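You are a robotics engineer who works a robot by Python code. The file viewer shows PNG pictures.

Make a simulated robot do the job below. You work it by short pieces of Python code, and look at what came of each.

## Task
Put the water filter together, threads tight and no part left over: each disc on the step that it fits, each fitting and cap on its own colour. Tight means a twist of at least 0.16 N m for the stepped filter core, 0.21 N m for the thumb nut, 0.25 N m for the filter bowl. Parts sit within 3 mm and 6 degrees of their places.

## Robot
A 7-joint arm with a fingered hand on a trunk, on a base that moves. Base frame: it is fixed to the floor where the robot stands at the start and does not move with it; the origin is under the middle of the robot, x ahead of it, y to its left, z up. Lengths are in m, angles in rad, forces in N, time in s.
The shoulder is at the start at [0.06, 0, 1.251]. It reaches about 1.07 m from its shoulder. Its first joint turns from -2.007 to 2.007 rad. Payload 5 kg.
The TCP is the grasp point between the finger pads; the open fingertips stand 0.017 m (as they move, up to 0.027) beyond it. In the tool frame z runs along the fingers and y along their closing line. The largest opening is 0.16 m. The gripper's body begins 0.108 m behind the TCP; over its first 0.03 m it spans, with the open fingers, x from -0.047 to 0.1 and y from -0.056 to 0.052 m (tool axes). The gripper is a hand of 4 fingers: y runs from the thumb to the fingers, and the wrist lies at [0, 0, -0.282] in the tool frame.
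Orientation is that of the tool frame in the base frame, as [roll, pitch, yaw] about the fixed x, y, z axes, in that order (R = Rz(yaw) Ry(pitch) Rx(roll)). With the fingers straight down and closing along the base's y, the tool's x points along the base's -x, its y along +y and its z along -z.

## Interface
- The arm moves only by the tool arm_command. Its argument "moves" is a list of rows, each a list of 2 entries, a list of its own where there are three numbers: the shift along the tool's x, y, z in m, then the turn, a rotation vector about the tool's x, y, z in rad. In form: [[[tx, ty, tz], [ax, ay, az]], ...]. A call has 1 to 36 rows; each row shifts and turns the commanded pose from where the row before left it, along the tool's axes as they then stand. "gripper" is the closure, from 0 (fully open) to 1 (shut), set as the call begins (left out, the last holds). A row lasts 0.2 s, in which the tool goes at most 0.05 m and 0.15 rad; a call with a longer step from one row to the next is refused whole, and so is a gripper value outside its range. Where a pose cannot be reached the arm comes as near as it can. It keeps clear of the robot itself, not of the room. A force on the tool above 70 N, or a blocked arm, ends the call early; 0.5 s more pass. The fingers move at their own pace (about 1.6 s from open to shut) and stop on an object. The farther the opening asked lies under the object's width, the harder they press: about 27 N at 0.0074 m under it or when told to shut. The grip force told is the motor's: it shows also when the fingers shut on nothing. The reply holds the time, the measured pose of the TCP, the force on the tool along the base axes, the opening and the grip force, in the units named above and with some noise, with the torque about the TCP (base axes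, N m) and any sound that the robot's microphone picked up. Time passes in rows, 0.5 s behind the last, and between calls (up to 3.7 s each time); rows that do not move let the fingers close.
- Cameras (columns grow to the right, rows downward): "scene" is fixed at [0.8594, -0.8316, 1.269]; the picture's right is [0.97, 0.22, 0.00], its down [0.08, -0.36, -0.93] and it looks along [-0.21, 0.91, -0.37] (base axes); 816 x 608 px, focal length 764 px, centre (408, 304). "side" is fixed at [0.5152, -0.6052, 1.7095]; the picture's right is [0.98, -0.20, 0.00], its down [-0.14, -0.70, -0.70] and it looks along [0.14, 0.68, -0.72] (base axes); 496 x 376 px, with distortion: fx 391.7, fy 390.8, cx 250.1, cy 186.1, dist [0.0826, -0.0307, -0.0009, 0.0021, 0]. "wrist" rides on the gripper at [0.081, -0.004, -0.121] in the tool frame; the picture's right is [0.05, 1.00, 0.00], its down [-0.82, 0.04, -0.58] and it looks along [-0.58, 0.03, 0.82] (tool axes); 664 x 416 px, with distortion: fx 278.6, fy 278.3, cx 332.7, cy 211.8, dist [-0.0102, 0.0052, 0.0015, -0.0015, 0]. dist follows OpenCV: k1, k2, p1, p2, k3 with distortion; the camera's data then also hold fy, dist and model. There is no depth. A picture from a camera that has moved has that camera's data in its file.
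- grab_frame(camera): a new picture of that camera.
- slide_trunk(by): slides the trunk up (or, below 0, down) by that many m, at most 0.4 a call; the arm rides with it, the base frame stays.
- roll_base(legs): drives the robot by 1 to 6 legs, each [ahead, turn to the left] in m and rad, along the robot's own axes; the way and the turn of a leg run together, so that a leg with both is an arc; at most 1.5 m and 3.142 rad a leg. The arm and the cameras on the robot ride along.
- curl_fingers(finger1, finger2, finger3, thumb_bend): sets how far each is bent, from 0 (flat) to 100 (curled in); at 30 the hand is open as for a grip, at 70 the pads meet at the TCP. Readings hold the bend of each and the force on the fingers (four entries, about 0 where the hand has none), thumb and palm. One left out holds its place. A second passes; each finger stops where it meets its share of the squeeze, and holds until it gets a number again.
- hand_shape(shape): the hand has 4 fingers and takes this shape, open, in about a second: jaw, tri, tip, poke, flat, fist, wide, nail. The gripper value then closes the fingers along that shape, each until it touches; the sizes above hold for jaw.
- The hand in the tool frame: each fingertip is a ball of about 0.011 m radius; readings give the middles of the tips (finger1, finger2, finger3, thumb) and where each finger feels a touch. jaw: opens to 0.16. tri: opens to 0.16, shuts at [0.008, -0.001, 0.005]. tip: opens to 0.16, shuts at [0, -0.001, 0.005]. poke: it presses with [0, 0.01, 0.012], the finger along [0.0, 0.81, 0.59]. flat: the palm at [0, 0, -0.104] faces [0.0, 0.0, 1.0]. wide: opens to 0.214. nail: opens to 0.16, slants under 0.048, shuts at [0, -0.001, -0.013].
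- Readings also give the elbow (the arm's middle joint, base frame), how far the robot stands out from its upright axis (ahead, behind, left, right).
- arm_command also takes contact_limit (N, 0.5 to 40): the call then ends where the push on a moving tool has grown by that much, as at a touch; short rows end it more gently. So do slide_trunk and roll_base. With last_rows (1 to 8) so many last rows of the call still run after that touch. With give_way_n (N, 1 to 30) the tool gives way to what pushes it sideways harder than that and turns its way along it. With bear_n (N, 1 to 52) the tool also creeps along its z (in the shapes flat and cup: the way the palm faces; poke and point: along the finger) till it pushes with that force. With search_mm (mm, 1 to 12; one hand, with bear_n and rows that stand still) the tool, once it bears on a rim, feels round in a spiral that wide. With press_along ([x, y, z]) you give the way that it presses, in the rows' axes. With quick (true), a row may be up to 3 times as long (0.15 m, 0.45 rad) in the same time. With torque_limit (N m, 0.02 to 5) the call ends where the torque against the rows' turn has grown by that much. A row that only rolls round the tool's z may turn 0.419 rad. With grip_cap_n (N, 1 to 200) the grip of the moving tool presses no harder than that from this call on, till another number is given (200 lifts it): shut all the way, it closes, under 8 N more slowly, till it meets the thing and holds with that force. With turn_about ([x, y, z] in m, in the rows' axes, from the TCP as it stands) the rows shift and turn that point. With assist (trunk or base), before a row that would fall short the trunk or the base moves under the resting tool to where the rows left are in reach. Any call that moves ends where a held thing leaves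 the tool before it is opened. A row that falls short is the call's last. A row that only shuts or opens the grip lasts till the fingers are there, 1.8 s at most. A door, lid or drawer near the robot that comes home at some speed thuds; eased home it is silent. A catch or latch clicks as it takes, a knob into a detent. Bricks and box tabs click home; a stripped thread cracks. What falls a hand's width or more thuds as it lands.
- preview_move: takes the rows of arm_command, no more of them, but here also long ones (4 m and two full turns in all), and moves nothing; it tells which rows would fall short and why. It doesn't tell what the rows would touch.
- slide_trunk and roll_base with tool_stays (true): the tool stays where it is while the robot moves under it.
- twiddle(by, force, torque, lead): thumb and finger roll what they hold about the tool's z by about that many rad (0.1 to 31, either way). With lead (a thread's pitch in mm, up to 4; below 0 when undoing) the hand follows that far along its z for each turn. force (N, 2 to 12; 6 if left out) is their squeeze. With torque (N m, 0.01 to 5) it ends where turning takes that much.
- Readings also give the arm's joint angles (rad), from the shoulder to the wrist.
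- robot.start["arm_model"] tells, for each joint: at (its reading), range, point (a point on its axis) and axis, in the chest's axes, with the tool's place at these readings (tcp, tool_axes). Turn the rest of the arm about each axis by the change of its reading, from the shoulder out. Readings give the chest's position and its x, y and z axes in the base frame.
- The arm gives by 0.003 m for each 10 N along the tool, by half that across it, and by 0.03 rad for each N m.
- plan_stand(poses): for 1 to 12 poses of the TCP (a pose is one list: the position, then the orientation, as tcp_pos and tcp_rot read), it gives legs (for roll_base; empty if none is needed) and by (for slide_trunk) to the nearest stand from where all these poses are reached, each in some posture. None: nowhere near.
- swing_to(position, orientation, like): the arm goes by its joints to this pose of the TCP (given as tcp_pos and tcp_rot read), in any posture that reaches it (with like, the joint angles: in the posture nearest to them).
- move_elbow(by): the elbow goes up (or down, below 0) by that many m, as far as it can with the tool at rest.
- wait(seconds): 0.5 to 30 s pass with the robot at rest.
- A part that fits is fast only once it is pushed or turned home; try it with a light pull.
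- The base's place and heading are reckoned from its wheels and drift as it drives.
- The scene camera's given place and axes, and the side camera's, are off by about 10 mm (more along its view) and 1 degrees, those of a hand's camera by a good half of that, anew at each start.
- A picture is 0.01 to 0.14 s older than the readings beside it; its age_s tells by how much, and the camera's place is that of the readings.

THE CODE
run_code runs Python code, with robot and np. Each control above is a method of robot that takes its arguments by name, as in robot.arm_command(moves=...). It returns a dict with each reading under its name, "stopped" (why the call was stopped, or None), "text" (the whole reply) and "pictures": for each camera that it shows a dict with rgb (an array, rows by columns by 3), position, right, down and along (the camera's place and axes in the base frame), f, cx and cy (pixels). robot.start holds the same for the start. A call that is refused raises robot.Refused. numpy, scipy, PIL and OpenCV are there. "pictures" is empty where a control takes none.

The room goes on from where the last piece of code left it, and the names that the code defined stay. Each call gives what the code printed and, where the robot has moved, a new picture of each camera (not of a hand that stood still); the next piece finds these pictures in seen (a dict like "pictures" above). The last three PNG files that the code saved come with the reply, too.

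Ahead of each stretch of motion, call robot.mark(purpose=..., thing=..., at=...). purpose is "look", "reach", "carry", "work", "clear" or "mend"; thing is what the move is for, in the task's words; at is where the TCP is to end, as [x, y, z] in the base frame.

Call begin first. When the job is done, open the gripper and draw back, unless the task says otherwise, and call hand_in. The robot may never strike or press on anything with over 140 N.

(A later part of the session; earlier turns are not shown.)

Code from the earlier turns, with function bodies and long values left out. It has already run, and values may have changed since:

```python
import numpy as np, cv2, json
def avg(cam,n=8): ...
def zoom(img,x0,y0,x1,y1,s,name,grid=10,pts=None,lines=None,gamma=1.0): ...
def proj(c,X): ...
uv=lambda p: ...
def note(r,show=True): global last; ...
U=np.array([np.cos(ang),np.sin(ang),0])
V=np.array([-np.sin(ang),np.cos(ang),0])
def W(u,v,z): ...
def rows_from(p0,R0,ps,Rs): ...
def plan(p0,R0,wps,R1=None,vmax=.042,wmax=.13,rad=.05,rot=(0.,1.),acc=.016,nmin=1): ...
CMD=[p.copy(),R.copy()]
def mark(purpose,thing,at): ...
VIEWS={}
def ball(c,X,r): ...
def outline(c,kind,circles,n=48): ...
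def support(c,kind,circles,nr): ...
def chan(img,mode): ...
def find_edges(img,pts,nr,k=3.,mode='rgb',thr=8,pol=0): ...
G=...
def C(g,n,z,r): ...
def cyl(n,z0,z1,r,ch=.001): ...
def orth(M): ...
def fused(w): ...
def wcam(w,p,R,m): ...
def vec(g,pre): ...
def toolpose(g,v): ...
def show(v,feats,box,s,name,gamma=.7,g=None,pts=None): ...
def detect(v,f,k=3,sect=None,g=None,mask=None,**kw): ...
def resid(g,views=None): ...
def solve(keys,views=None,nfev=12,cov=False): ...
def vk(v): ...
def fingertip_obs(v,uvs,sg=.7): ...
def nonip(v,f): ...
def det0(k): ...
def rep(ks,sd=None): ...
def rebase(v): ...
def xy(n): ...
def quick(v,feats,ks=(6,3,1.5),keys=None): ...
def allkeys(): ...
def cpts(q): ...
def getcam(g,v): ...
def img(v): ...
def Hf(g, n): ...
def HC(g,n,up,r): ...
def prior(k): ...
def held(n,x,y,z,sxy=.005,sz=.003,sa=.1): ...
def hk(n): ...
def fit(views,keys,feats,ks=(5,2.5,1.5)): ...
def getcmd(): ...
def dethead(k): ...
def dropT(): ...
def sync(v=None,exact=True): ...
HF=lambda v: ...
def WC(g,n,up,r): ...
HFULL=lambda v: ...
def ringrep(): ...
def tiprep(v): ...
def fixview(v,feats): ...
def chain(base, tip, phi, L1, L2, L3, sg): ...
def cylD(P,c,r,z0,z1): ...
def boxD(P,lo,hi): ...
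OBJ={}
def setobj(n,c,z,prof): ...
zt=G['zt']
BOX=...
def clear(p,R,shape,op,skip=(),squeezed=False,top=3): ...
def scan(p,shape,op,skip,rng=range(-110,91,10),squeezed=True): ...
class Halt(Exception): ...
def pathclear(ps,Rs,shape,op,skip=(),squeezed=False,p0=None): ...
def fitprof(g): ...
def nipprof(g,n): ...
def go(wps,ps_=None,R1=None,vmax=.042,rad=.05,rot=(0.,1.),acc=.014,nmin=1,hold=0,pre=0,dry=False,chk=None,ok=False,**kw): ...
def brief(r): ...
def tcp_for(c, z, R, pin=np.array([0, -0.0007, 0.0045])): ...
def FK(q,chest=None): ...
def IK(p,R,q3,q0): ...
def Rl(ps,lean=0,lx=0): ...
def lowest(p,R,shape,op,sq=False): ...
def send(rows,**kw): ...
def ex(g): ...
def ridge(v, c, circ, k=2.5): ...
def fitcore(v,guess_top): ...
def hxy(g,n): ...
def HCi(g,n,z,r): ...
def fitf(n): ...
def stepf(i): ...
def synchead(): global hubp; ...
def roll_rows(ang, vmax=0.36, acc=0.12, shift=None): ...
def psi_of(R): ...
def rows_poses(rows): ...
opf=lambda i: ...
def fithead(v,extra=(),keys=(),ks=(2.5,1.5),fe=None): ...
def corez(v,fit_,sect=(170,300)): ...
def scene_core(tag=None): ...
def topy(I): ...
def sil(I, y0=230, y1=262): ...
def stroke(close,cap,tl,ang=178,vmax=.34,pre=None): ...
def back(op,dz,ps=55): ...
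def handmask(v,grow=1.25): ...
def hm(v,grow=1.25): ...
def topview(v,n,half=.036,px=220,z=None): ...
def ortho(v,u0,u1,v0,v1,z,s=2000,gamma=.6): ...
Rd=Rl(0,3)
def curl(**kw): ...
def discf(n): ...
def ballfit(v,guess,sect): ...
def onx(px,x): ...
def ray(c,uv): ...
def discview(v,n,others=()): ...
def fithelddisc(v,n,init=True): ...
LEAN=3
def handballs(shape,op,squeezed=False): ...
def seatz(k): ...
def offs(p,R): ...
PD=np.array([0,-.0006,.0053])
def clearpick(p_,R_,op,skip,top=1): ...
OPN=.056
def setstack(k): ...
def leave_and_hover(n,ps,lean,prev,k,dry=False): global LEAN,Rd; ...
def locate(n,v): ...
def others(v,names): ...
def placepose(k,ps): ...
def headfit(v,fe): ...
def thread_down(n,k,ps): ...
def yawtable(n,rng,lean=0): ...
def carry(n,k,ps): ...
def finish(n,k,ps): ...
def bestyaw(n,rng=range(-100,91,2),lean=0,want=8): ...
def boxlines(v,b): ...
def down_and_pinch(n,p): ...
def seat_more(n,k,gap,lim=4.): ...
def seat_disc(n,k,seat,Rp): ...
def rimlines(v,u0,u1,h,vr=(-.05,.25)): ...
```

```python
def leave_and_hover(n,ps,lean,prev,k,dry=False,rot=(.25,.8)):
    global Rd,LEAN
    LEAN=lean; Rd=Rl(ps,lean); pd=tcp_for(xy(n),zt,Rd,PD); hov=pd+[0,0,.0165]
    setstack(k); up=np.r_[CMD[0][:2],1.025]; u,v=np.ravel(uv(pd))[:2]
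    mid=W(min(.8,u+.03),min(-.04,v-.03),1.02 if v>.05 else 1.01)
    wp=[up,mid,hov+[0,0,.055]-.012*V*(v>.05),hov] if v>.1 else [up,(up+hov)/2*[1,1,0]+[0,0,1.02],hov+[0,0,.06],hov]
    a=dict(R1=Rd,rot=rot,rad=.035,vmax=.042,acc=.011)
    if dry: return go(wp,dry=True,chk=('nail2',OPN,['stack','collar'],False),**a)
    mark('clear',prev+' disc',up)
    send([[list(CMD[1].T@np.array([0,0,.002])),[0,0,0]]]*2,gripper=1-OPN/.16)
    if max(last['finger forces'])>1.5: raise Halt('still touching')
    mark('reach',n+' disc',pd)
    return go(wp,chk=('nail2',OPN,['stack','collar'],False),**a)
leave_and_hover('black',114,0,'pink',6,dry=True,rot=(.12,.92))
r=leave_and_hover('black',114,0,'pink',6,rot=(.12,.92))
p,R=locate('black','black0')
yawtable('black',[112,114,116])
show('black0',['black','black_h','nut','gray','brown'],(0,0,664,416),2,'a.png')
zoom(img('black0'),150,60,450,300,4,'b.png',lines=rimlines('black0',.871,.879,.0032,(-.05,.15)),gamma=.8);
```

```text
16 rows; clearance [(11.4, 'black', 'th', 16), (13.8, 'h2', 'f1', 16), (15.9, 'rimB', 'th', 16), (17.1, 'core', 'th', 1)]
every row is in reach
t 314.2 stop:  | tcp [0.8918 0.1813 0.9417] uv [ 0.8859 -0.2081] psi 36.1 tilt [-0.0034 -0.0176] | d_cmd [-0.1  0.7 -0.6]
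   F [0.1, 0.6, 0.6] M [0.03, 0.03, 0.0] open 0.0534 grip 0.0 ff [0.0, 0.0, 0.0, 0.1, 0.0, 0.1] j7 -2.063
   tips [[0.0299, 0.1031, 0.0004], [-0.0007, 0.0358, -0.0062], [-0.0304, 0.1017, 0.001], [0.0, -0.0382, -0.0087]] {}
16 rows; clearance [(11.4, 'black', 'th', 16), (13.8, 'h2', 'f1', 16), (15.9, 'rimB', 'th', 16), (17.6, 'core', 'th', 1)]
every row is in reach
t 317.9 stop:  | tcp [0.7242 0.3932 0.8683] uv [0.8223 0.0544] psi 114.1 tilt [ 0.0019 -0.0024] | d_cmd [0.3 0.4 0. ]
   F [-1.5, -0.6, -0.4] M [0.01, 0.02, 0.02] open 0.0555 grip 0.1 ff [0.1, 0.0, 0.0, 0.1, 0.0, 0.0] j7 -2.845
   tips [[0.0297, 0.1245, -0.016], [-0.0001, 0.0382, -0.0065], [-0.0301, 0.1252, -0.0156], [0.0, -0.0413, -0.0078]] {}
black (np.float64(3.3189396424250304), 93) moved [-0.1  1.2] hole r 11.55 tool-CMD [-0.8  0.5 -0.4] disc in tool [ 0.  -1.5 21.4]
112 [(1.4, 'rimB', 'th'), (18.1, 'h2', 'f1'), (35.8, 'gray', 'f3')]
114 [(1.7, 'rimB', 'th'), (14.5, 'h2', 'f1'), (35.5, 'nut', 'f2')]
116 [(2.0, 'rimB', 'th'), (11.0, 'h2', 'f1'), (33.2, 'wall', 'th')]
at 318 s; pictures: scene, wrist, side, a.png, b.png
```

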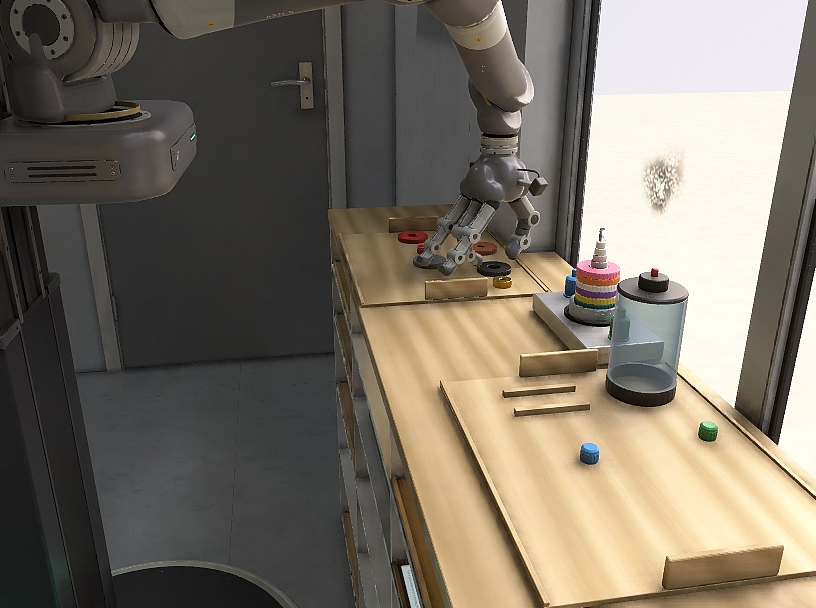

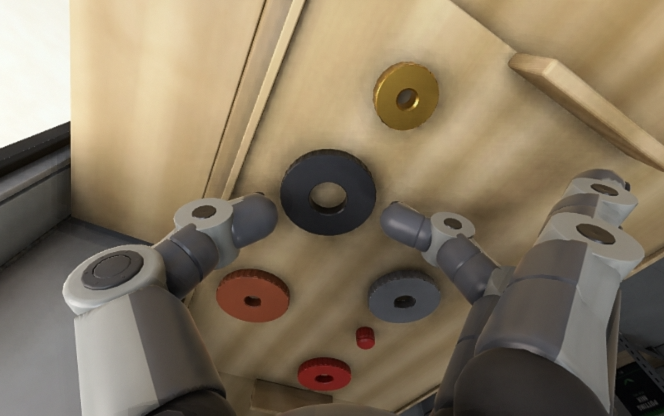

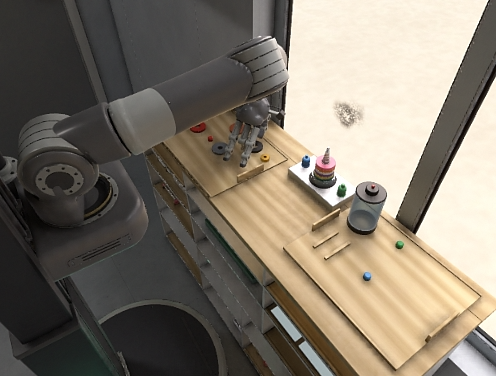

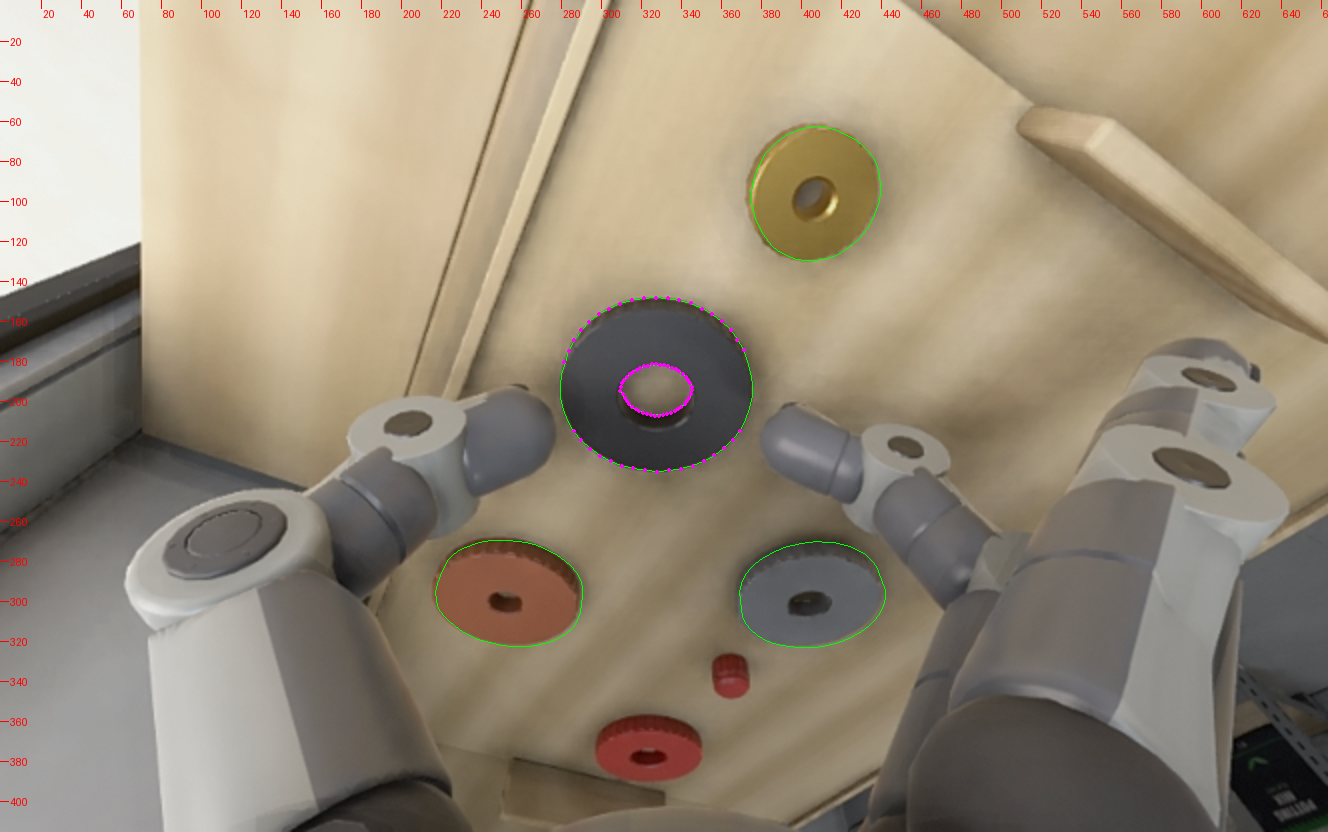

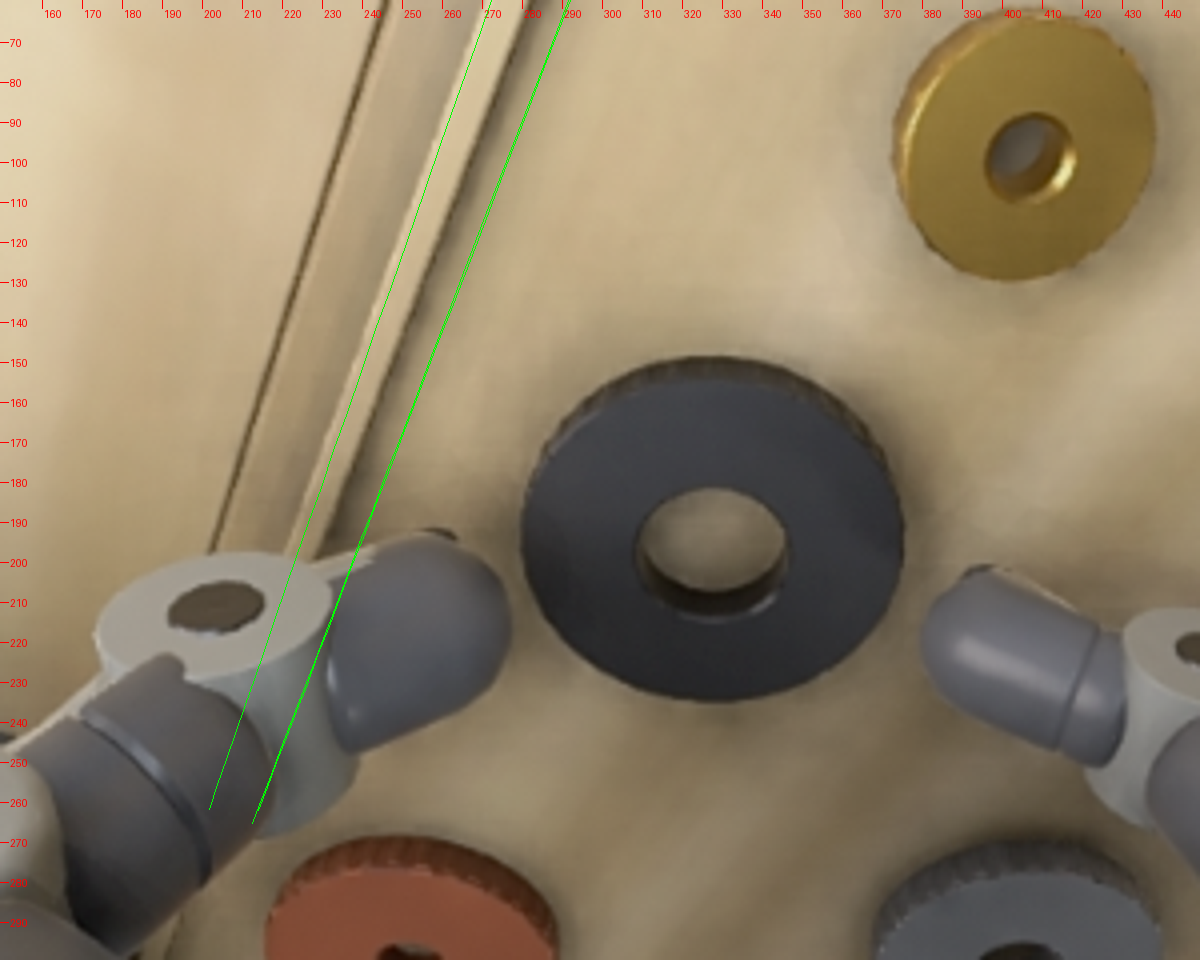

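```python
BOX['rimB']=((.875,-.055,0),(.881,.33,zt+.004))
def carry(n,k,ps):
    OBJ.pop(n,None); seat,Rp=placepose(k,ps); hovp=seat+[0,0,G['zh']+G['st_top']+.008-seatz(k)]
    u,v=np.ravel(uv(CMD[0]))[:2]; mark('carry',n+' disc',seat)
    a=np.r_[CMD[0][:2]-(.008*U[:2] if u>.8 else 0),max(CMD[0][2]+.035,.925)]
    wp=[a,W(min(.83,(u+.886)/2+.02),min(-.06,(v-.208)/2),1.022),hovp+[0,0,.008],hovp]
    if u>.8 and v>.1: wp.insert(1,W(.805,.09,.985))
    up=[[list(CMD[1].T@np.array([0,0,z])),[0,0,0]] for z in(.002,.004)]; p0=CMD[0]+[0,0,.006]
    big=abs(psi_of(CMD[1])-ps)>45
    ps_,Rs_=plan(p0,CMD[1],wp,Rp,rot=(.06,.9) if big else (.2,.85),rad=.035,vmax=.04,acc=.009); rows=up+rows_from(p0,CMD[1],ps_,Rs_)
    c=pathclear(ps_[1:],Rs_[1:],'nail2',.05,['rimF','rimB'],True,p0=ps_[0]); q=robot.preview_move(moves=rows)['text'].split('\n')[0]; print(len(rows),'rows',c,q)
    if c[0][0]<0 or 'every row' not in q: raise Halt('path')
    r=send(rows); ff=r['finger forces']
    if r['stopped'] or min(ff[1],ff[4])<3: raise Halt('carry: %s'%r['stopped'])
print(psi_of(CMD[1]))
gap=finish('black',6,42)
q,_=avg('scene',6); zoom(q['rgb'],540,210,670,340,7,'b.png');
```

```text
113.99999999999999
t 319.9 stop: stopped in row 6: the force on the tool changed by as much as was asked; the commanded pos | tcp [0.7248 0.394  0.8528] uv [0.8231 0.0549] psi 114.0 tilt [0.0039 0.0014] | d_cmd [1.1 0.  3. ]
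   F [0.2, -0.3, 1.9] M [0.01, -0.02, 0.01] open 0.0555 grip 0.0 ff [0.0, 0.0, 0.0, 0.0, 1.4, 0.0] j7 -2.838
   tips [[0.0297, 0.1245, -0.016], [-0.0001, 0.0382, -0.0065], [-0.0301, 0.1252, -0.0156], [0.0004, -0.0396, -0.0075]] {'touch': [None, None, None, [-0.0034, -0.037, 0.0068]]}
(np.float64(3.3274564505136652), 72) tool-CMD [-0.5 -0.  -0.6] disc in tool [-0.5 -0.2  5.8]
t 321.2 stop:  | tcp [0.7244 0.3927 0.8526] uv [0.8222 0.0539] psi 114.1 tilt [ 0.0034 -0.0022] | d_cmd [-0.2 -0.6  3.8]
   F [-0.5, -0.6, 5.4] M [-0.02, 0.03, 0.0] open 0.0504 grip 5.2 ff [0.3, 2.4, 0.6, 0.1, 3.5, 0.1] j7 -2.836
   tips [[0.0303, 0.1097, -0.004], [0.0, 0.0332, -0.0101], [-0.03, 0.1105, -0.0036], [-0.0004, -0.0367, -0.0113]] {'mean force': [-0.1, 0.21, 4.61], 'touch': [None, [0.0002, 0.0268, -0.0029], [-0.0295, 0.112, 0.0058], [0.0011, -0.0293, -0.0033]]}
18 rows [(13.7, 'h2', 'f1', 1), (23.2, 'core', 'th', 13), (26.4, 'pane', 'th', 15), (31.4, 'gray', 'f3', 2)] every row is in reach
t 325.2 stop:  | tcp [0.8924 0.1823 1.0073] uv [ 0.8869 -0.2075] psi 42.3 tilt [-0.0061  0.0026] | d_cmd [ 0.4  0.5 -0.2]
   F [0.5, 0.0, -1.2] M [0.01, 0.04, 0.04] open 0.0472 grip 9.1 ff [0.0, 8.6, 0.1, 0.1, 8.6, 0.1] j7 -2.241
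   tips [[0.0299, 0.0946, 0.0045], [0.0007, 0.0333, -0.0114], [-0.0306, 0.0944, 0.0046], [0.0001, -0.037, -0.0136]] {'touch': [None, [-0.0069, 0.0278, -0.0004], None, [0.005, -0.029, 0.0003]]}
held (np.float64(3.353814779576176), 90) {'x': (np.float64(-0.73), np.float64(0.18)), 'y': (np.float64(-0.82), np.float64(0.07)), 'z': (np.float64(5.69), np.float64(0.25)), 'a': (np.float64(-9.19), np.float64(8.02)), 'b': (np.float64(-23.41), np.float64(6.03))}
black3 (np.float64(11.674817606823417), 110) head moved [np.float64(0.07), np.float64(0.12), np.float64(-0.13)] tool-CMD [-0.3  0.4 -0.2]
hub uv 0.8868102146838167 -0.20818347820996747 ang -0.008147661375287517 core_z 0.0
   disc-hub xy [0.05 0.93] bottom above plate 133.7 tilt [-6. 29.]
5 rows; clearance [(16.8, 'core', 'th', 5), (20.2, 'stack', 'th', 5), (26.6, 'pane', 'th', 1), (48.6, 'bfit', 'f3', 5)]
every row is in reach
t 326.6 stop:  | tcp [0.8927 0.182  0.9583] uv [ 0.887  -0.2079] psi 42.1 tilt [-0.0038 -0.0103] | d_cmd [1.1 0.6 0.3]
   F [0.1, -0.1, 0.4] M [0.0, -0.04, 0.01] open 0.0472 grip 8.6 ff [0.0, 8.2, 0.0, 0.1, 8.1, 0.0] j7 -2.187
   tips [[0.0299, 0.0946, 0.0045], [-0.0001, 0.0332, -0.0115], [-0.0306, 0.0944, 0.0046], [0.0001, -0.0375, -0.0124]] {'touch': [None, [-0.0059, 0.0271, -0.0006], None, [0.0045, -0.0291, 0.0005]]}
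black4 (np.float64(8.781676287258593), 75) tool-CMD [ 0.2   0.42 -0.64] hub in tool [-0.18 -0.84 -0.  ] {}
   disc-hub xy [0.18 0.44] bottom above plate 83.7 tilt [-3. 13.]
t 327.9 stop:  | tcp [0.892  0.1811 0.9468] uv [ 0.886  -0.2084] psi 42.1 tilt [-0.0038 -0.0103] | d_cmd [ 0.4 -0.3  2.6]
   F [0.0, 0.6, 1.7] M [-0.04, -0.05, -0.01] open 0.0472 grip 9.1 ff [0.0, 8.9, 0.1, 0.1, 8.9, 0.0] j7 -2.175
   tips [[0.0299, 0.0946, 0.0045], [-0.0001, 0.0332, -0.0115], [-0.0306, 0.0944, 0.0046], [0.0001, -0.0375, -0.0124]] {'touch': [None, [-0.0056, 0.0273, -0.0015], None, [0.0045, -0.0293, -0.0014]]}
black5 (np.float64(7.594580024402945), 75) tool-CMD [ 0.06 -0.35  0.79] hub in tool [-0.94 -0.67 -0.01] {}
   disc-hub xy [ 0.04 -0.32] bottom above plate 71.3 tilt [-1. 14.]
   gap to seat -0.5
at 328 s; pictures: scene, wrist, side, a.png, b.png
```

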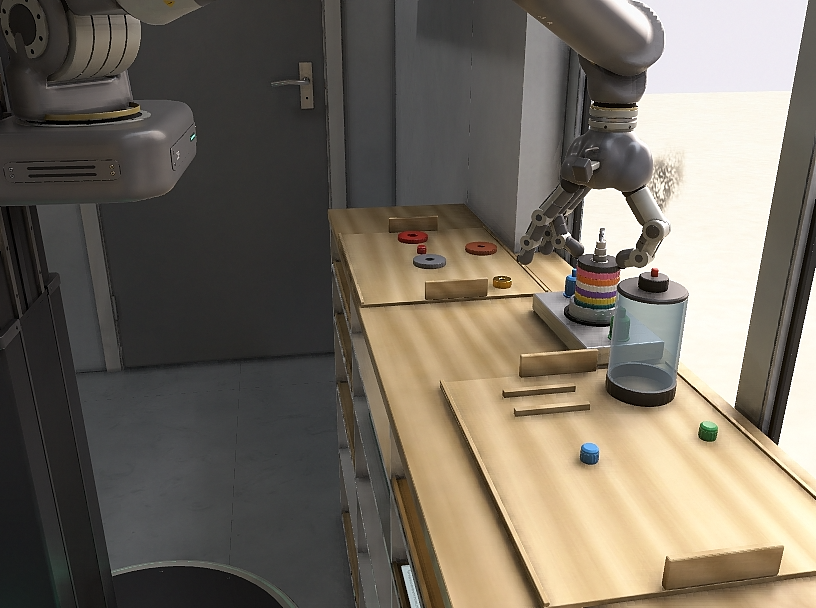

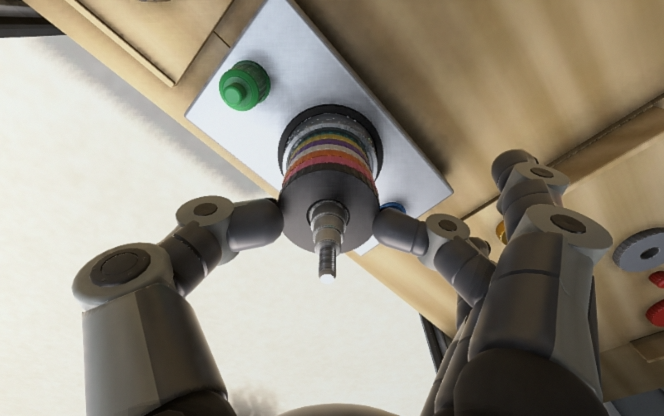

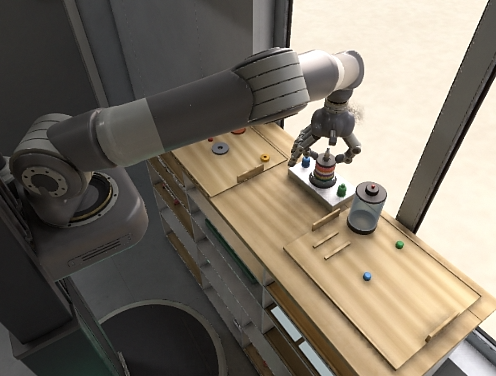

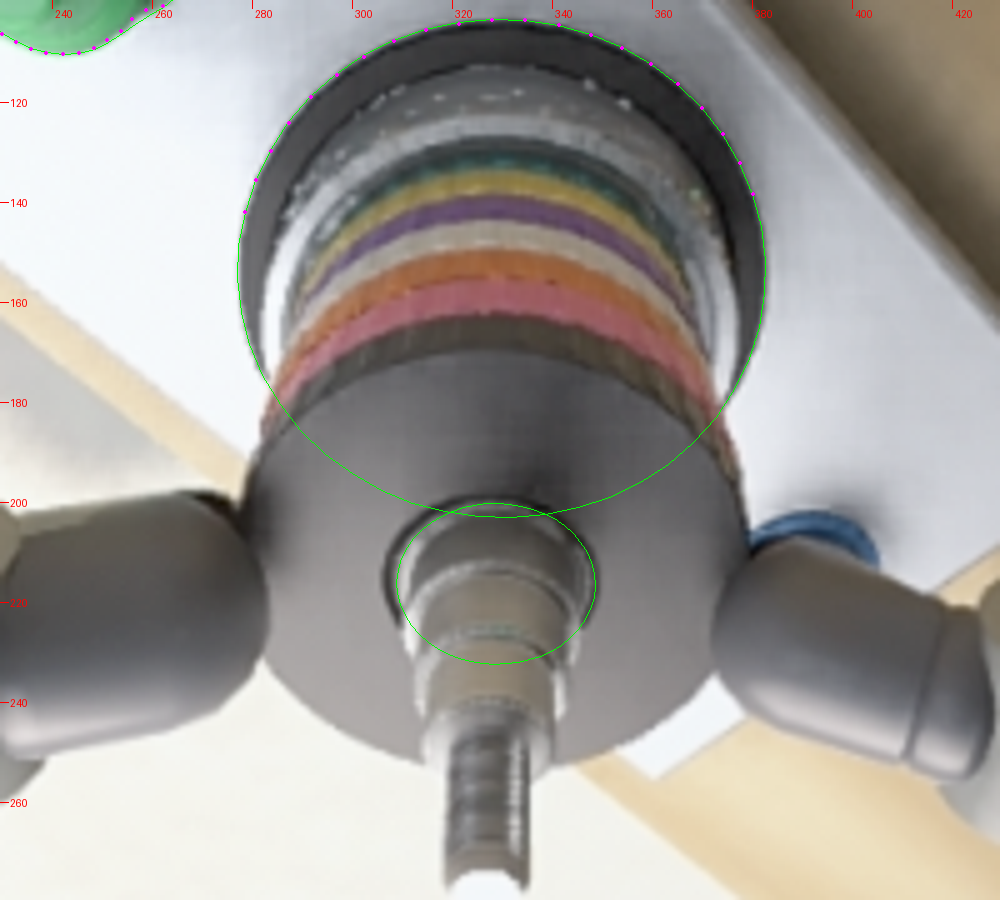

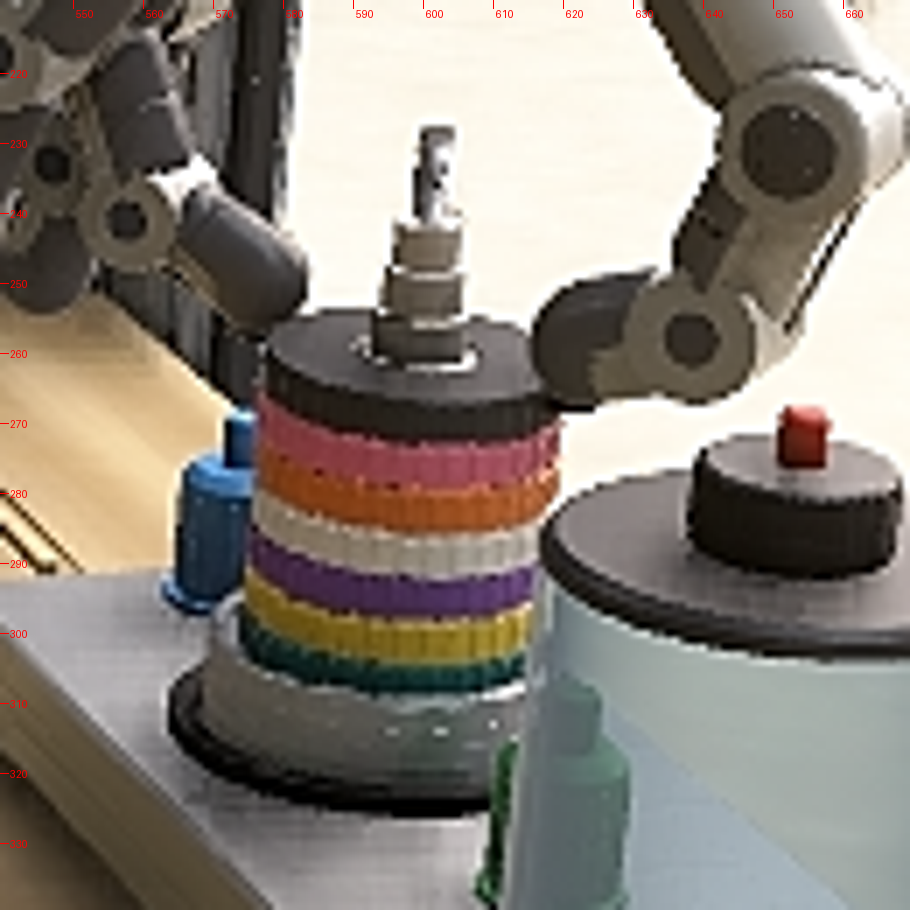

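```python
yawtable('red',range(40,125,4))
```

```text
40 [(-8.6, 'h1', 'f2'), (22.1, 'rimF', 'f1'), (33.6, 'rcap', 'th')]
44 [(-4.3, 'h1', 'f2'), (16.4, 'rimF', 'f1'), (37.4, 'rcap', 'th')]
48 [(0.0, 'h1', 'f2'), (12.5, 'rimF', 'f1'), (41.0, 'rcap', 'th')]
52 [(4.4, 'h1', 'f2'), (9.4, 'rimF', 'f1'), (44.4, 'rcap', 'th')]
56 [(6.9, 'rimF', 'f1'), (8.7, 'h1', 'f2'), (44.7, 'brown', 'th')]
60 [(5.2, 'rimF', 'f1'), (12.8, 'h1', 'f2'), (45.3, 'brown', 'th')]
64 [(4.0, 'rimF', 'f1'), (16.8, 'h1', 'f2'), (46.4, 'brown', 'th')]
68 [(3.3, 'rimF', 'f1'), (20.7, 'h1', 'f2'), (48.0, 'brown', 'th')]
72 [(3.0, 'rimF', 'f1'), (24.5, 'h1', 'f2'), (49.9, 'brown', 'th')]
76 [(2.9, 'rimF', 'f1'), (28.1, 'h1', 'f2'), (52.3, 'brown', 'th')]
80 [(2.9, 'rimF', 'f1'), (31.6, 'h1', 'f2'), (55.0, 'brown', 'th')]
84 [(3.2, 'rimF', 'f1'), (34.9, 'h1', 'f2'), (58.0, 'brown', 'th')]
88 [(3.8, 'rimF', 'f1'), (35.4, 'h1', 'th'), (61.3, 'brown', 'th')]
92 [(3.8, 'rimF', 'f3'), (30.9, 'h1', 'th'), (64.8, 'brown', 'th')]
96 [(3.2, 'rimF', 'f3'), (26.5, 'h1', 'th'), (68.4, 'brown', 'th')]
100 [(2.9, 'rimF', 'f3'), (22.1, 'h1', 'th'), (69.0, 'rcap', 'f2')]
104 [(2.9, 'rimF', 'f3'), (17.8, 'h1', 'th'), (66.4, 'rcap', 'f2')]
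108 [(3.0, 'rimF', 'f3'), (13.7, 'h1', 'th'), (63.7, 'rcap', 'f2')]
112 [(3.3, 'rimF', 'f3'), (9.6, 'h1', 'th'), (61.0, 'rcap', 'f2')]
116 [(4.0, 'rimF', 'f3'), (5.8, 'h1', 'th'), (58.2, 'rcap', 'f2')]
120 [(2.2, 'h1', 'th'), (5.2, 'rimF', 'f3'), (55.1, 'rcap', 'f2')]
124 [(-1.1, 'h1', 'th'), (6.9, 'rimF', 'f3'), (51.8, 'rcap', 'f2')]
at 328 s; pictures: none, as the robot has not moved
```

```python
CMD[:]=getcmd()
leave_and_hover('red',58,0,'black',7,dry=True)
r=leave_and_hover('red',58,0,'black',7)
p,R=locate('red','red0')
yawtable('red',[56,58,60])
show('red0',['red','red_h','rcap','gray','brown'],(0,0,664,416),2,'a.png');
```

```text
19 rows; clearance [(11.4, 'red', 'th', 19), (11.6, 'h1', 'f2', 19), (17.8, 'core', 'th', 1), (20.6, 'rimF', 'f1', 19)]
every row is in reach
t 328.7 stop:  | tcp [0.8919 0.1799 0.9506] uv [ 0.8854 -0.2094] psi 42.1 tilt [-0.0038 -0.0103] | d_cmd [ 0.5 -0.4  1.1]
   F [0.1, 0.2, 0.6] M [-0.02, 0.0, -0.02] open 0.0517 grip 0.0 ff [0.0, 0.0, 0.0, 0.0, 0.0, 0.0] j7 -2.18
   tips [[0.0298, 0.0997, 0.0021], [0.0003, 0.0381, -0.0076], [-0.0297, 0.0997, 0.0021], [0.001, -0.0391, -0.0087]] {}
18 rows; clearance [(11.4, 'red', 'th', 18), (11.6, 'h1', 'f2', 18), (18.5, 'core', 'th', 1), (20.6, 'rimF', 'f1', 18)]
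every row is in reach
t 332.8 stop:  | tcp [0.5431 0.54   0.8687] uv [0.7191 0.2635] psi 58.1 tilt [ 0.0023 -0.0023] | d_cmd [-1.5 -0.3  0.4]
   F [0.4, 0.1, 0.0] M [-0.02, 0.0, -0.01] open 0.0556 grip 0.0 ff [0.0, 0.0, 0.1, 0.2, 0.1, 0.1] j7 -1.552
   tips [[0.0297, 0.1251, -0.0146], [-0.0007, 0.0388, -0.006], [-0.0301, 0.1249, -0.0155], [-0.0002, -0.0416, -0.0082]] {}
red (np.float64(7.542913992436111), 84) moved [-0.   0.5] hole r 10.07 tool-CMD [-1.5  0.   0.3] disc in tool [-0.7 -2.  22.1]
56 [(7.0, 'rimF', 'f1'), (8.2, 'h1', 'f2'), (44.9, 'brown', 'th')]
58 [(6.1, 'rimF', 'f1'), (10.3, 'h1', 'f2'), (45.1, 'brown', 'th')]
60 [(5.3, 'rimF', 'f1'), (12.3, 'h1', 'f2'), (45.5, 'brown', 'th')]
at 333 s; pictures: scene, wrist, side, a.png
```

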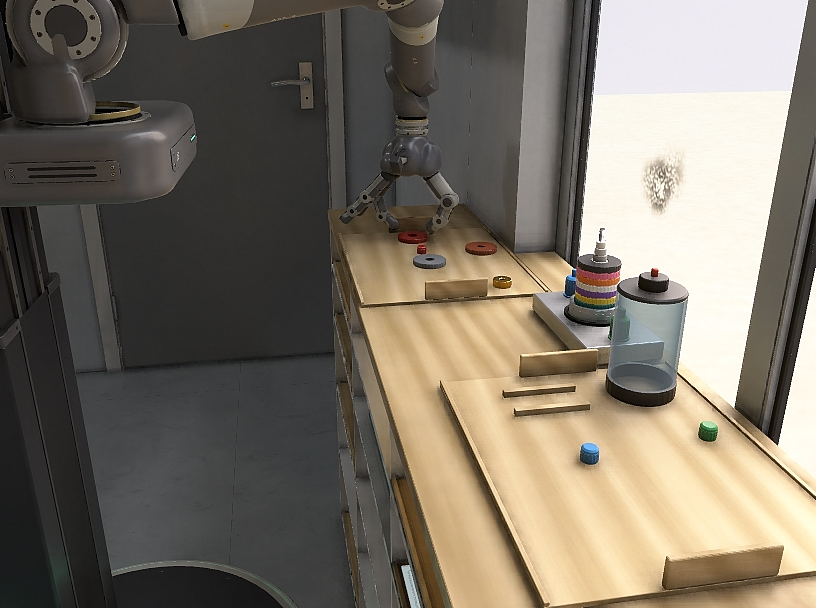

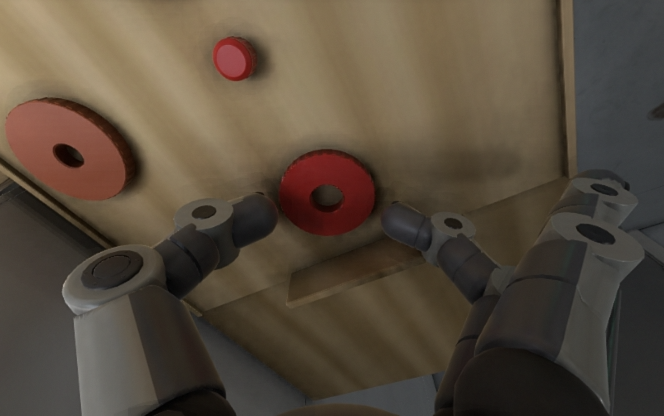

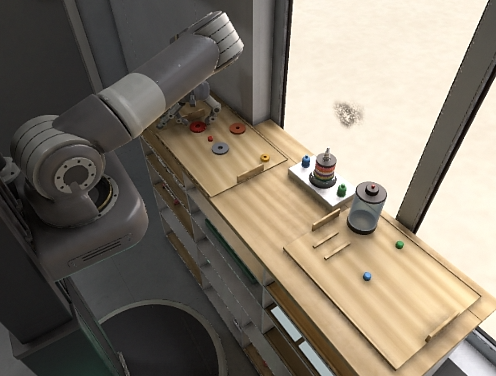

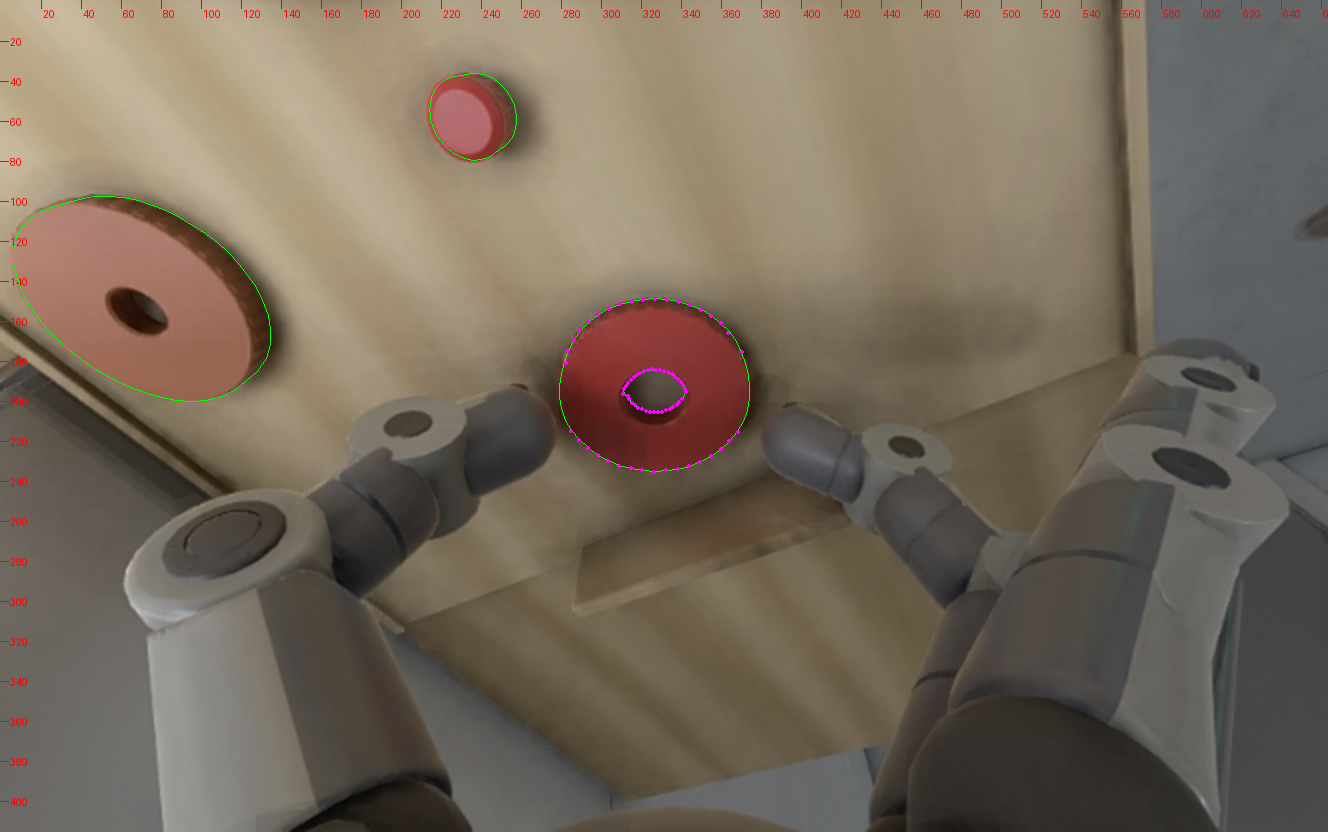

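```python
gap=finish('red',7,42)
q,_=avg('scene',6); zoom(q['rgb'],540,210,670,340,7,'b.png');
```

```text
t 334.7 stop: stopped in row 6: the force on the tool changed by as much as was asked; the commanded pos | tcp [0.5452 0.5417 0.852 ] uv [0.7217 0.2642] psi 58.1 tilt [ 0.0026 -0.0003] | d_cmd [0.7 0.9 2.2]
   F [-0.1, 0.2, 1.3] M [0.02, -0.06, -0.04] open 0.0556 grip 0.2 ff [0.1, 0.0, 0.0, 0.0, 1.0, 0.1] j7 -1.546
   tips [[0.0297, 0.1251, -0.0146], [-0.0007, 0.0388, -0.006], [-0.0301, 0.1249, -0.0155], [0.0003, -0.04, -0.0076]] {'touch': [None, None, None, [-0.0013, -0.0371, 0.0072]]}
(np.float64(7.401495801002327), 65) tool-CMD [-0.3 -1.2  0.5] disc in tool [-0.2 -0.2  6.1]
t 335.9 stop:  | tcp [0.546  0.5408 0.851 ] uv [0.7221 0.263 ] psi 58.1 tilt [-0.0016  0.0002] | d_cmd [0.  0.3 1.4]
   F [-1.0, -0.2, 4.1] M [0.02, 0.11, 0.01] open 0.0517 grip 5.1 ff [0.7, 4.2, 0.0, 0.0, 2.8, 0.0] j7 -1.548
   tips [[0.0288, 0.1105, -0.0044], [-0.0002, 0.0334, -0.0092], [-0.0296, 0.1104, -0.0047], [-0.0002, -0.038, -0.0115]] {'mean force': [-0.98, 0.0, 3.9], 'touch': [[0.0304, 0.111, 0.0056], [-0.0009, 0.0271, -0.0038], None, [0.001, -0.0288, -0.0037]]}
20 rows [(12.7, 'h1', 'f2', 1), (23.2, 'core', 'th', 15), (26.3, 'pane', 'th', 17), (52.0, 'brown', 'th', 1)] every row is in reach
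t 340.4 stop:  | tcp [0.8917 0.183  1.0076] uv [ 0.8865 -0.2065] psi 42.1 tilt [-0.007  0.003] | d_cmd [-0.3  1.1 -0.3]
   F [-0.3, -0.3, 0.3] M [-0.01, 0.01, 0.02] open 0.0502 grip 9.2 ff [0.0, 5.9, 0.1, 0.0, 5.8, 0.1] j7 -2.243
   tips [[0.0304, 0.0943, 0.0038], [-0.0002, 0.0328, -0.0098], [-0.0298, 0.0952, 0.0042], [0.0005, -0.0371, -0.0126]] {'touch': [None, [-0.0051, 0.0274, 0.0014], None, [0.0068, -0.0287, 0.0001]]}
held (np.float64(16.91558917176565), 85) {'x': (np.float64(0.46), np.float64(0.2)), 'y': (np.float64(-0.98), np.float64(0.09)), 'z': (np.float64(6.57), np.float64(0.26)), 'a': (np.float64(21.63), np.float64(10.47)), 'b': (np.float64(-36.09), np.float64(7.89))}
red3 (np.float64(10.81450899558086), 108) head moved [np.float64(-0.09), np.float64(-0.05), np.float64(1.03)] tool-CMD [-0.3  0.8 -0.5]
hub uv 0.8867111006759144 -0.20819167896381416 ang -0.007113487306031875 core_z 0.0
   disc-hub xy [-0.14  0.35] bottom above plate 132.8 tilt [27. 28.]
4 rows; clearance [(18.6, 'core', 'th', 4), (20.3, 'stack', 'th', 4), (23.3, 'pane', 'body', 2), (57.5, 'bfit', 'f3', 4)]
every row is in reach
t 341.5 stop:  | tcp [0.8927 0.1822 0.9672] uv [ 0.8871 -0.2077] psi 41.9 tilt [-0.0211 -0.017 ] | d_cmd [ 0.7 -0.3 -0.6]
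   F [-0.1, -0.7, -0.1] M [0.02, 0.01, 0.0] open 0.0502 grip 9.7 ff [0.0, 5.8, 0.0, 0.1, 5.8, 0.0] j7 -2.22
   tips [[0.0304, 0.0943, 0.0038], [-0.0002, 0.0328, -0.0098], [-0.0298, 0.0952, 0.0042], [0.0005, -0.0371, -0.0126]] {'touch': [None, [-0.005, 0.0282, 0.0015], None, [0.0066, -0.0289, -0.0001]]}
red4 (np.float64(7.178523553949673), 74) tool-CMD [-0.04  0.02 -1.27] hub in tool [ 0.6  -0.93  0.  ] {}
   disc-hub xy [-0.03 -0.  ] bottom above plate 92.0 tilt [14.  7.]
t 342.8 stop:  | tcp [0.891  0.1829 0.9569] uv [ 0.8859 -0.2063] psi 42.0 tilt [-0.0238 -0.0159] | d_cmd [-1.   0.4  2.9]
   F [0.0, -0.4, 1.2] M [0.03, 0.03, -0.01] open 0.0498 grip 9.1 ff [0.1, 7.0, 0.0, 0.1, 6.7, 0.1] j7 -2.211
   tips [[0.0304, 0.0943, 0.0038], [-0.0002, 0.0328, -0.0098], [-0.0298, 0.0952, 0.0042], [0.0005, -0.0371, -0.0126]] {'touch': [None, [-0.0047, 0.0276, 0.0], None, [0.0059, -0.0293, 0.0007]]}
red5 (np.float64(9.587539019953203), 73) tool-CMD [ 0.25 -0.26  1.46] hub in tool [ 0.46 -0.55  0.  ] {}
   disc-hub xy [ 0.26 -0.27] bottom above plate 81.0 tilt [12.  9.]
   gap to seat 0.2
at 343 s; pictures: scene, wrist, side, a.png, b.png
```

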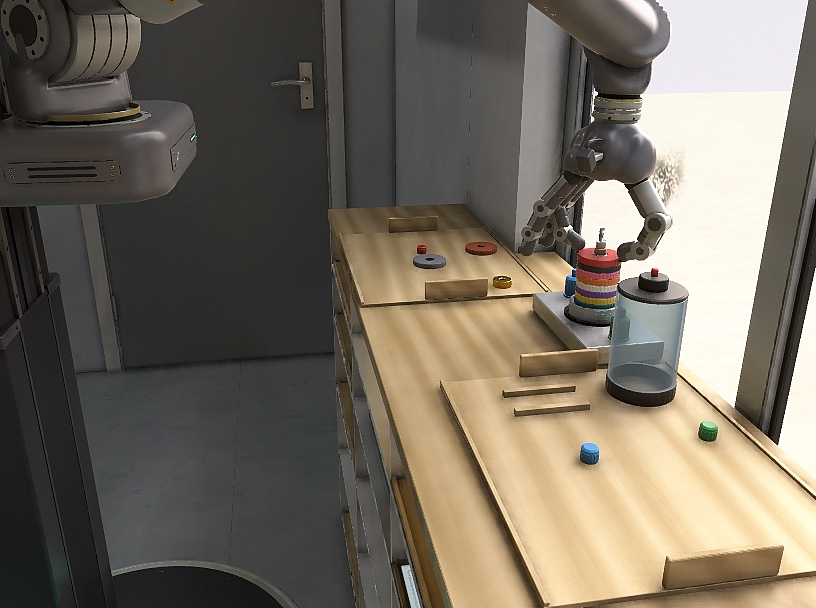

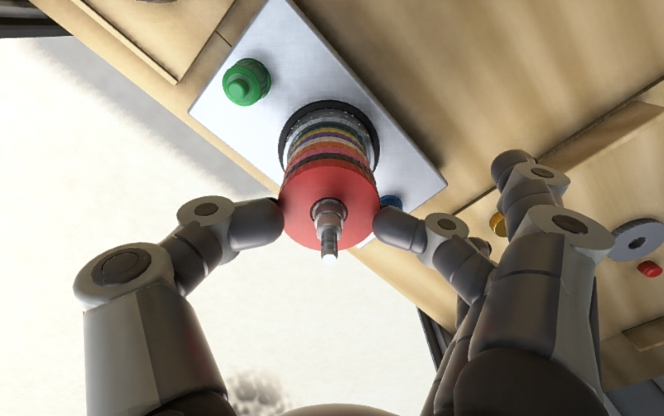

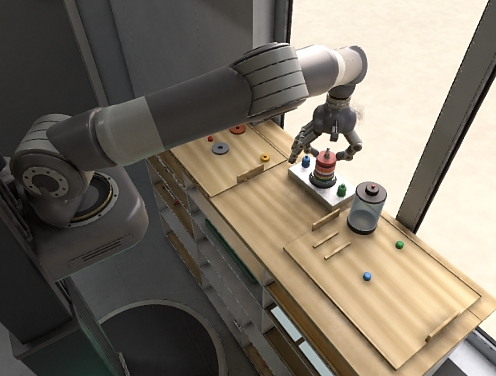

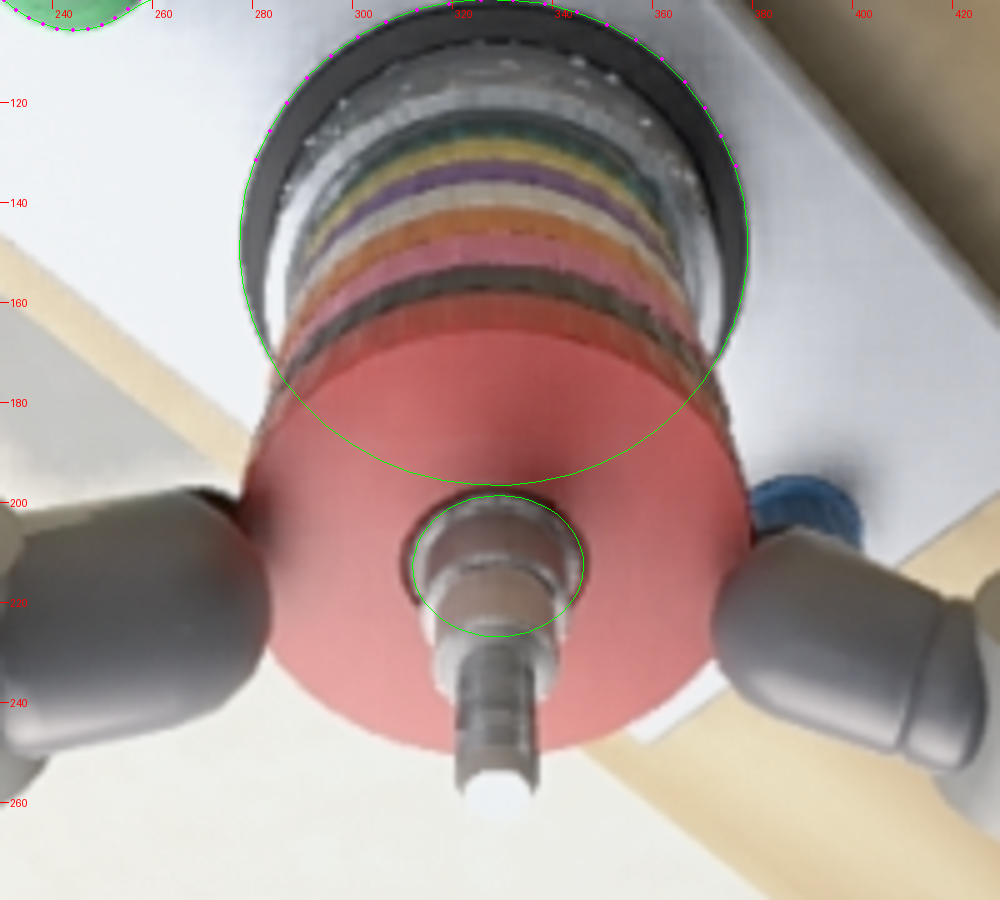

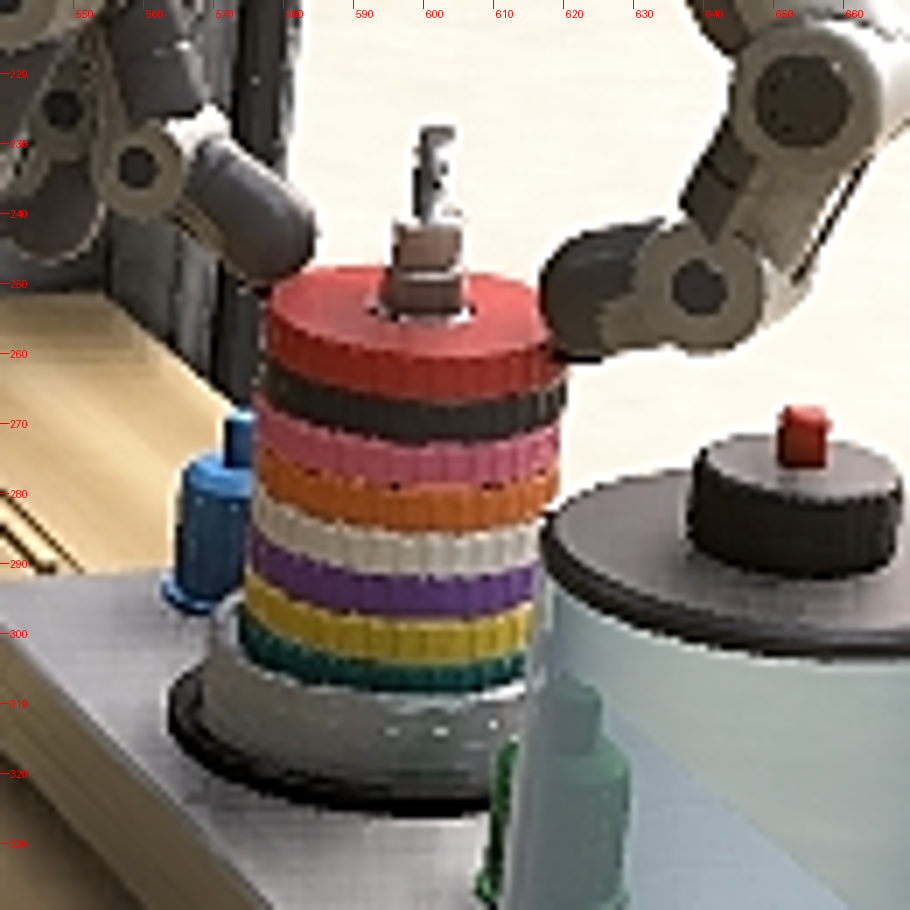

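```python
yawtable('gray',range(28,60,4)); ps=bestyaw('gray',want=12)
CMD[:]=getcmd()
r=leave_and_hover('gray',ps,0,'red',8)
p,R=locate('gray','gray0')
show('gray0',['gray','gray_h','rcap','brown'],(0,0,664,416),2,'a.png');
```

```text
28 [(10.6, 'rcap', 'f2'), (38.1, 'rimF', 'f1'), (61.4, 'h1', 'f3')]
32 [(14.0, 'rcap', 'f2'), (31.9, 'rimF', 'f1'), (63.9, 'h1', 'f3')]
36 [(17.5, 'rcap', 'f2'), (26.2, 'rimF', 'f1'), (67.7, 'h1', 'f3')]
40 [(20.9, 'rcap', 'f2'), (21.1, 'rimF', 'f1'), (70.2, 'nut', 'th')]
44 [(16.5, 'rimF', 'f1'), (24.1, 'rcap', 'f2'), (70.7, 'nut', 'th')]
48 [(12.7, 'rimF', 'f1'), (27.3, 'rcap', 'f2'), (70.9, 'brown', 'th')]
52 [(9.5, 'rimF', 'f1'), (30.3, 'rcap', 'f2'), (67.8, 'brown', 'th')]
56 [(7.0, 'rimF', 'f1'), (33.0, 'rcap', 'f2'), (64.5, 'brown', 'th')]
gray (38, [(19.2, 'rcap', 'f2'), (23.6, 'rimF', 'f1')])
t 343.6 stop:  | tcp [0.8916 0.1836 0.9592] uv [ 0.8867 -0.206 ] psi 41.9 tilt [-0.0202 -0.0174] | d_cmd [-0.4  0.8 -0.1]
   F [-0.8, -0.4, 0.4] M [-0.03, 0.02, 0.01] open 0.0532 grip 0.1 ff [0.0, 0.1, 0.0, 0.0, 0.0, 0.0] j7 -2.213
   tips [[0.0301, 0.1009, 0.0007], [-0.0002, 0.0354, -0.0052], [-0.0297, 0.1013, 0.0012], [-0.0003, -0.0398, -0.007]] {}
15 rows; clearance [(11.4, 'gray', 'th', 15), (19.7, 'core', 'th', 1), (23.2, 'pane', 'body', 1), (24.3, 'rcap', 'f2', 15)]
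every row is in reach
t 347.0 stop:  | tcp [0.6076 0.407  0.8689] uv [0.7221 0.1157] psi 37.8 tilt [-0.0004 -0.002 ] | d_cmd [1.2 0.2 0.6]
   F [0.3, 0.3, -1.2] M [0.01, 0.0, -0.01] open 0.0555 grip 0.0 ff [0.1, 0.0, 0.0, 0.0, 0.0, 0.0] j7 -1.187
   tips [[0.0308, 0.1239, -0.0156], [0.0006, 0.0379, -0.0063], [-0.0299, 0.1246, -0.015], [-0.0003, -0.0398, -0.007]] {}
gray (np.float64(9.602326440963045), 70) moved [ 1.6 -0.6] hole r 8.68 tool-CMD [ 1.1 -0.3 -0.5] disc in tool [-0.  -1.1 21.3]
at 347 s; pictures: scene, wrist, side, a.png
```

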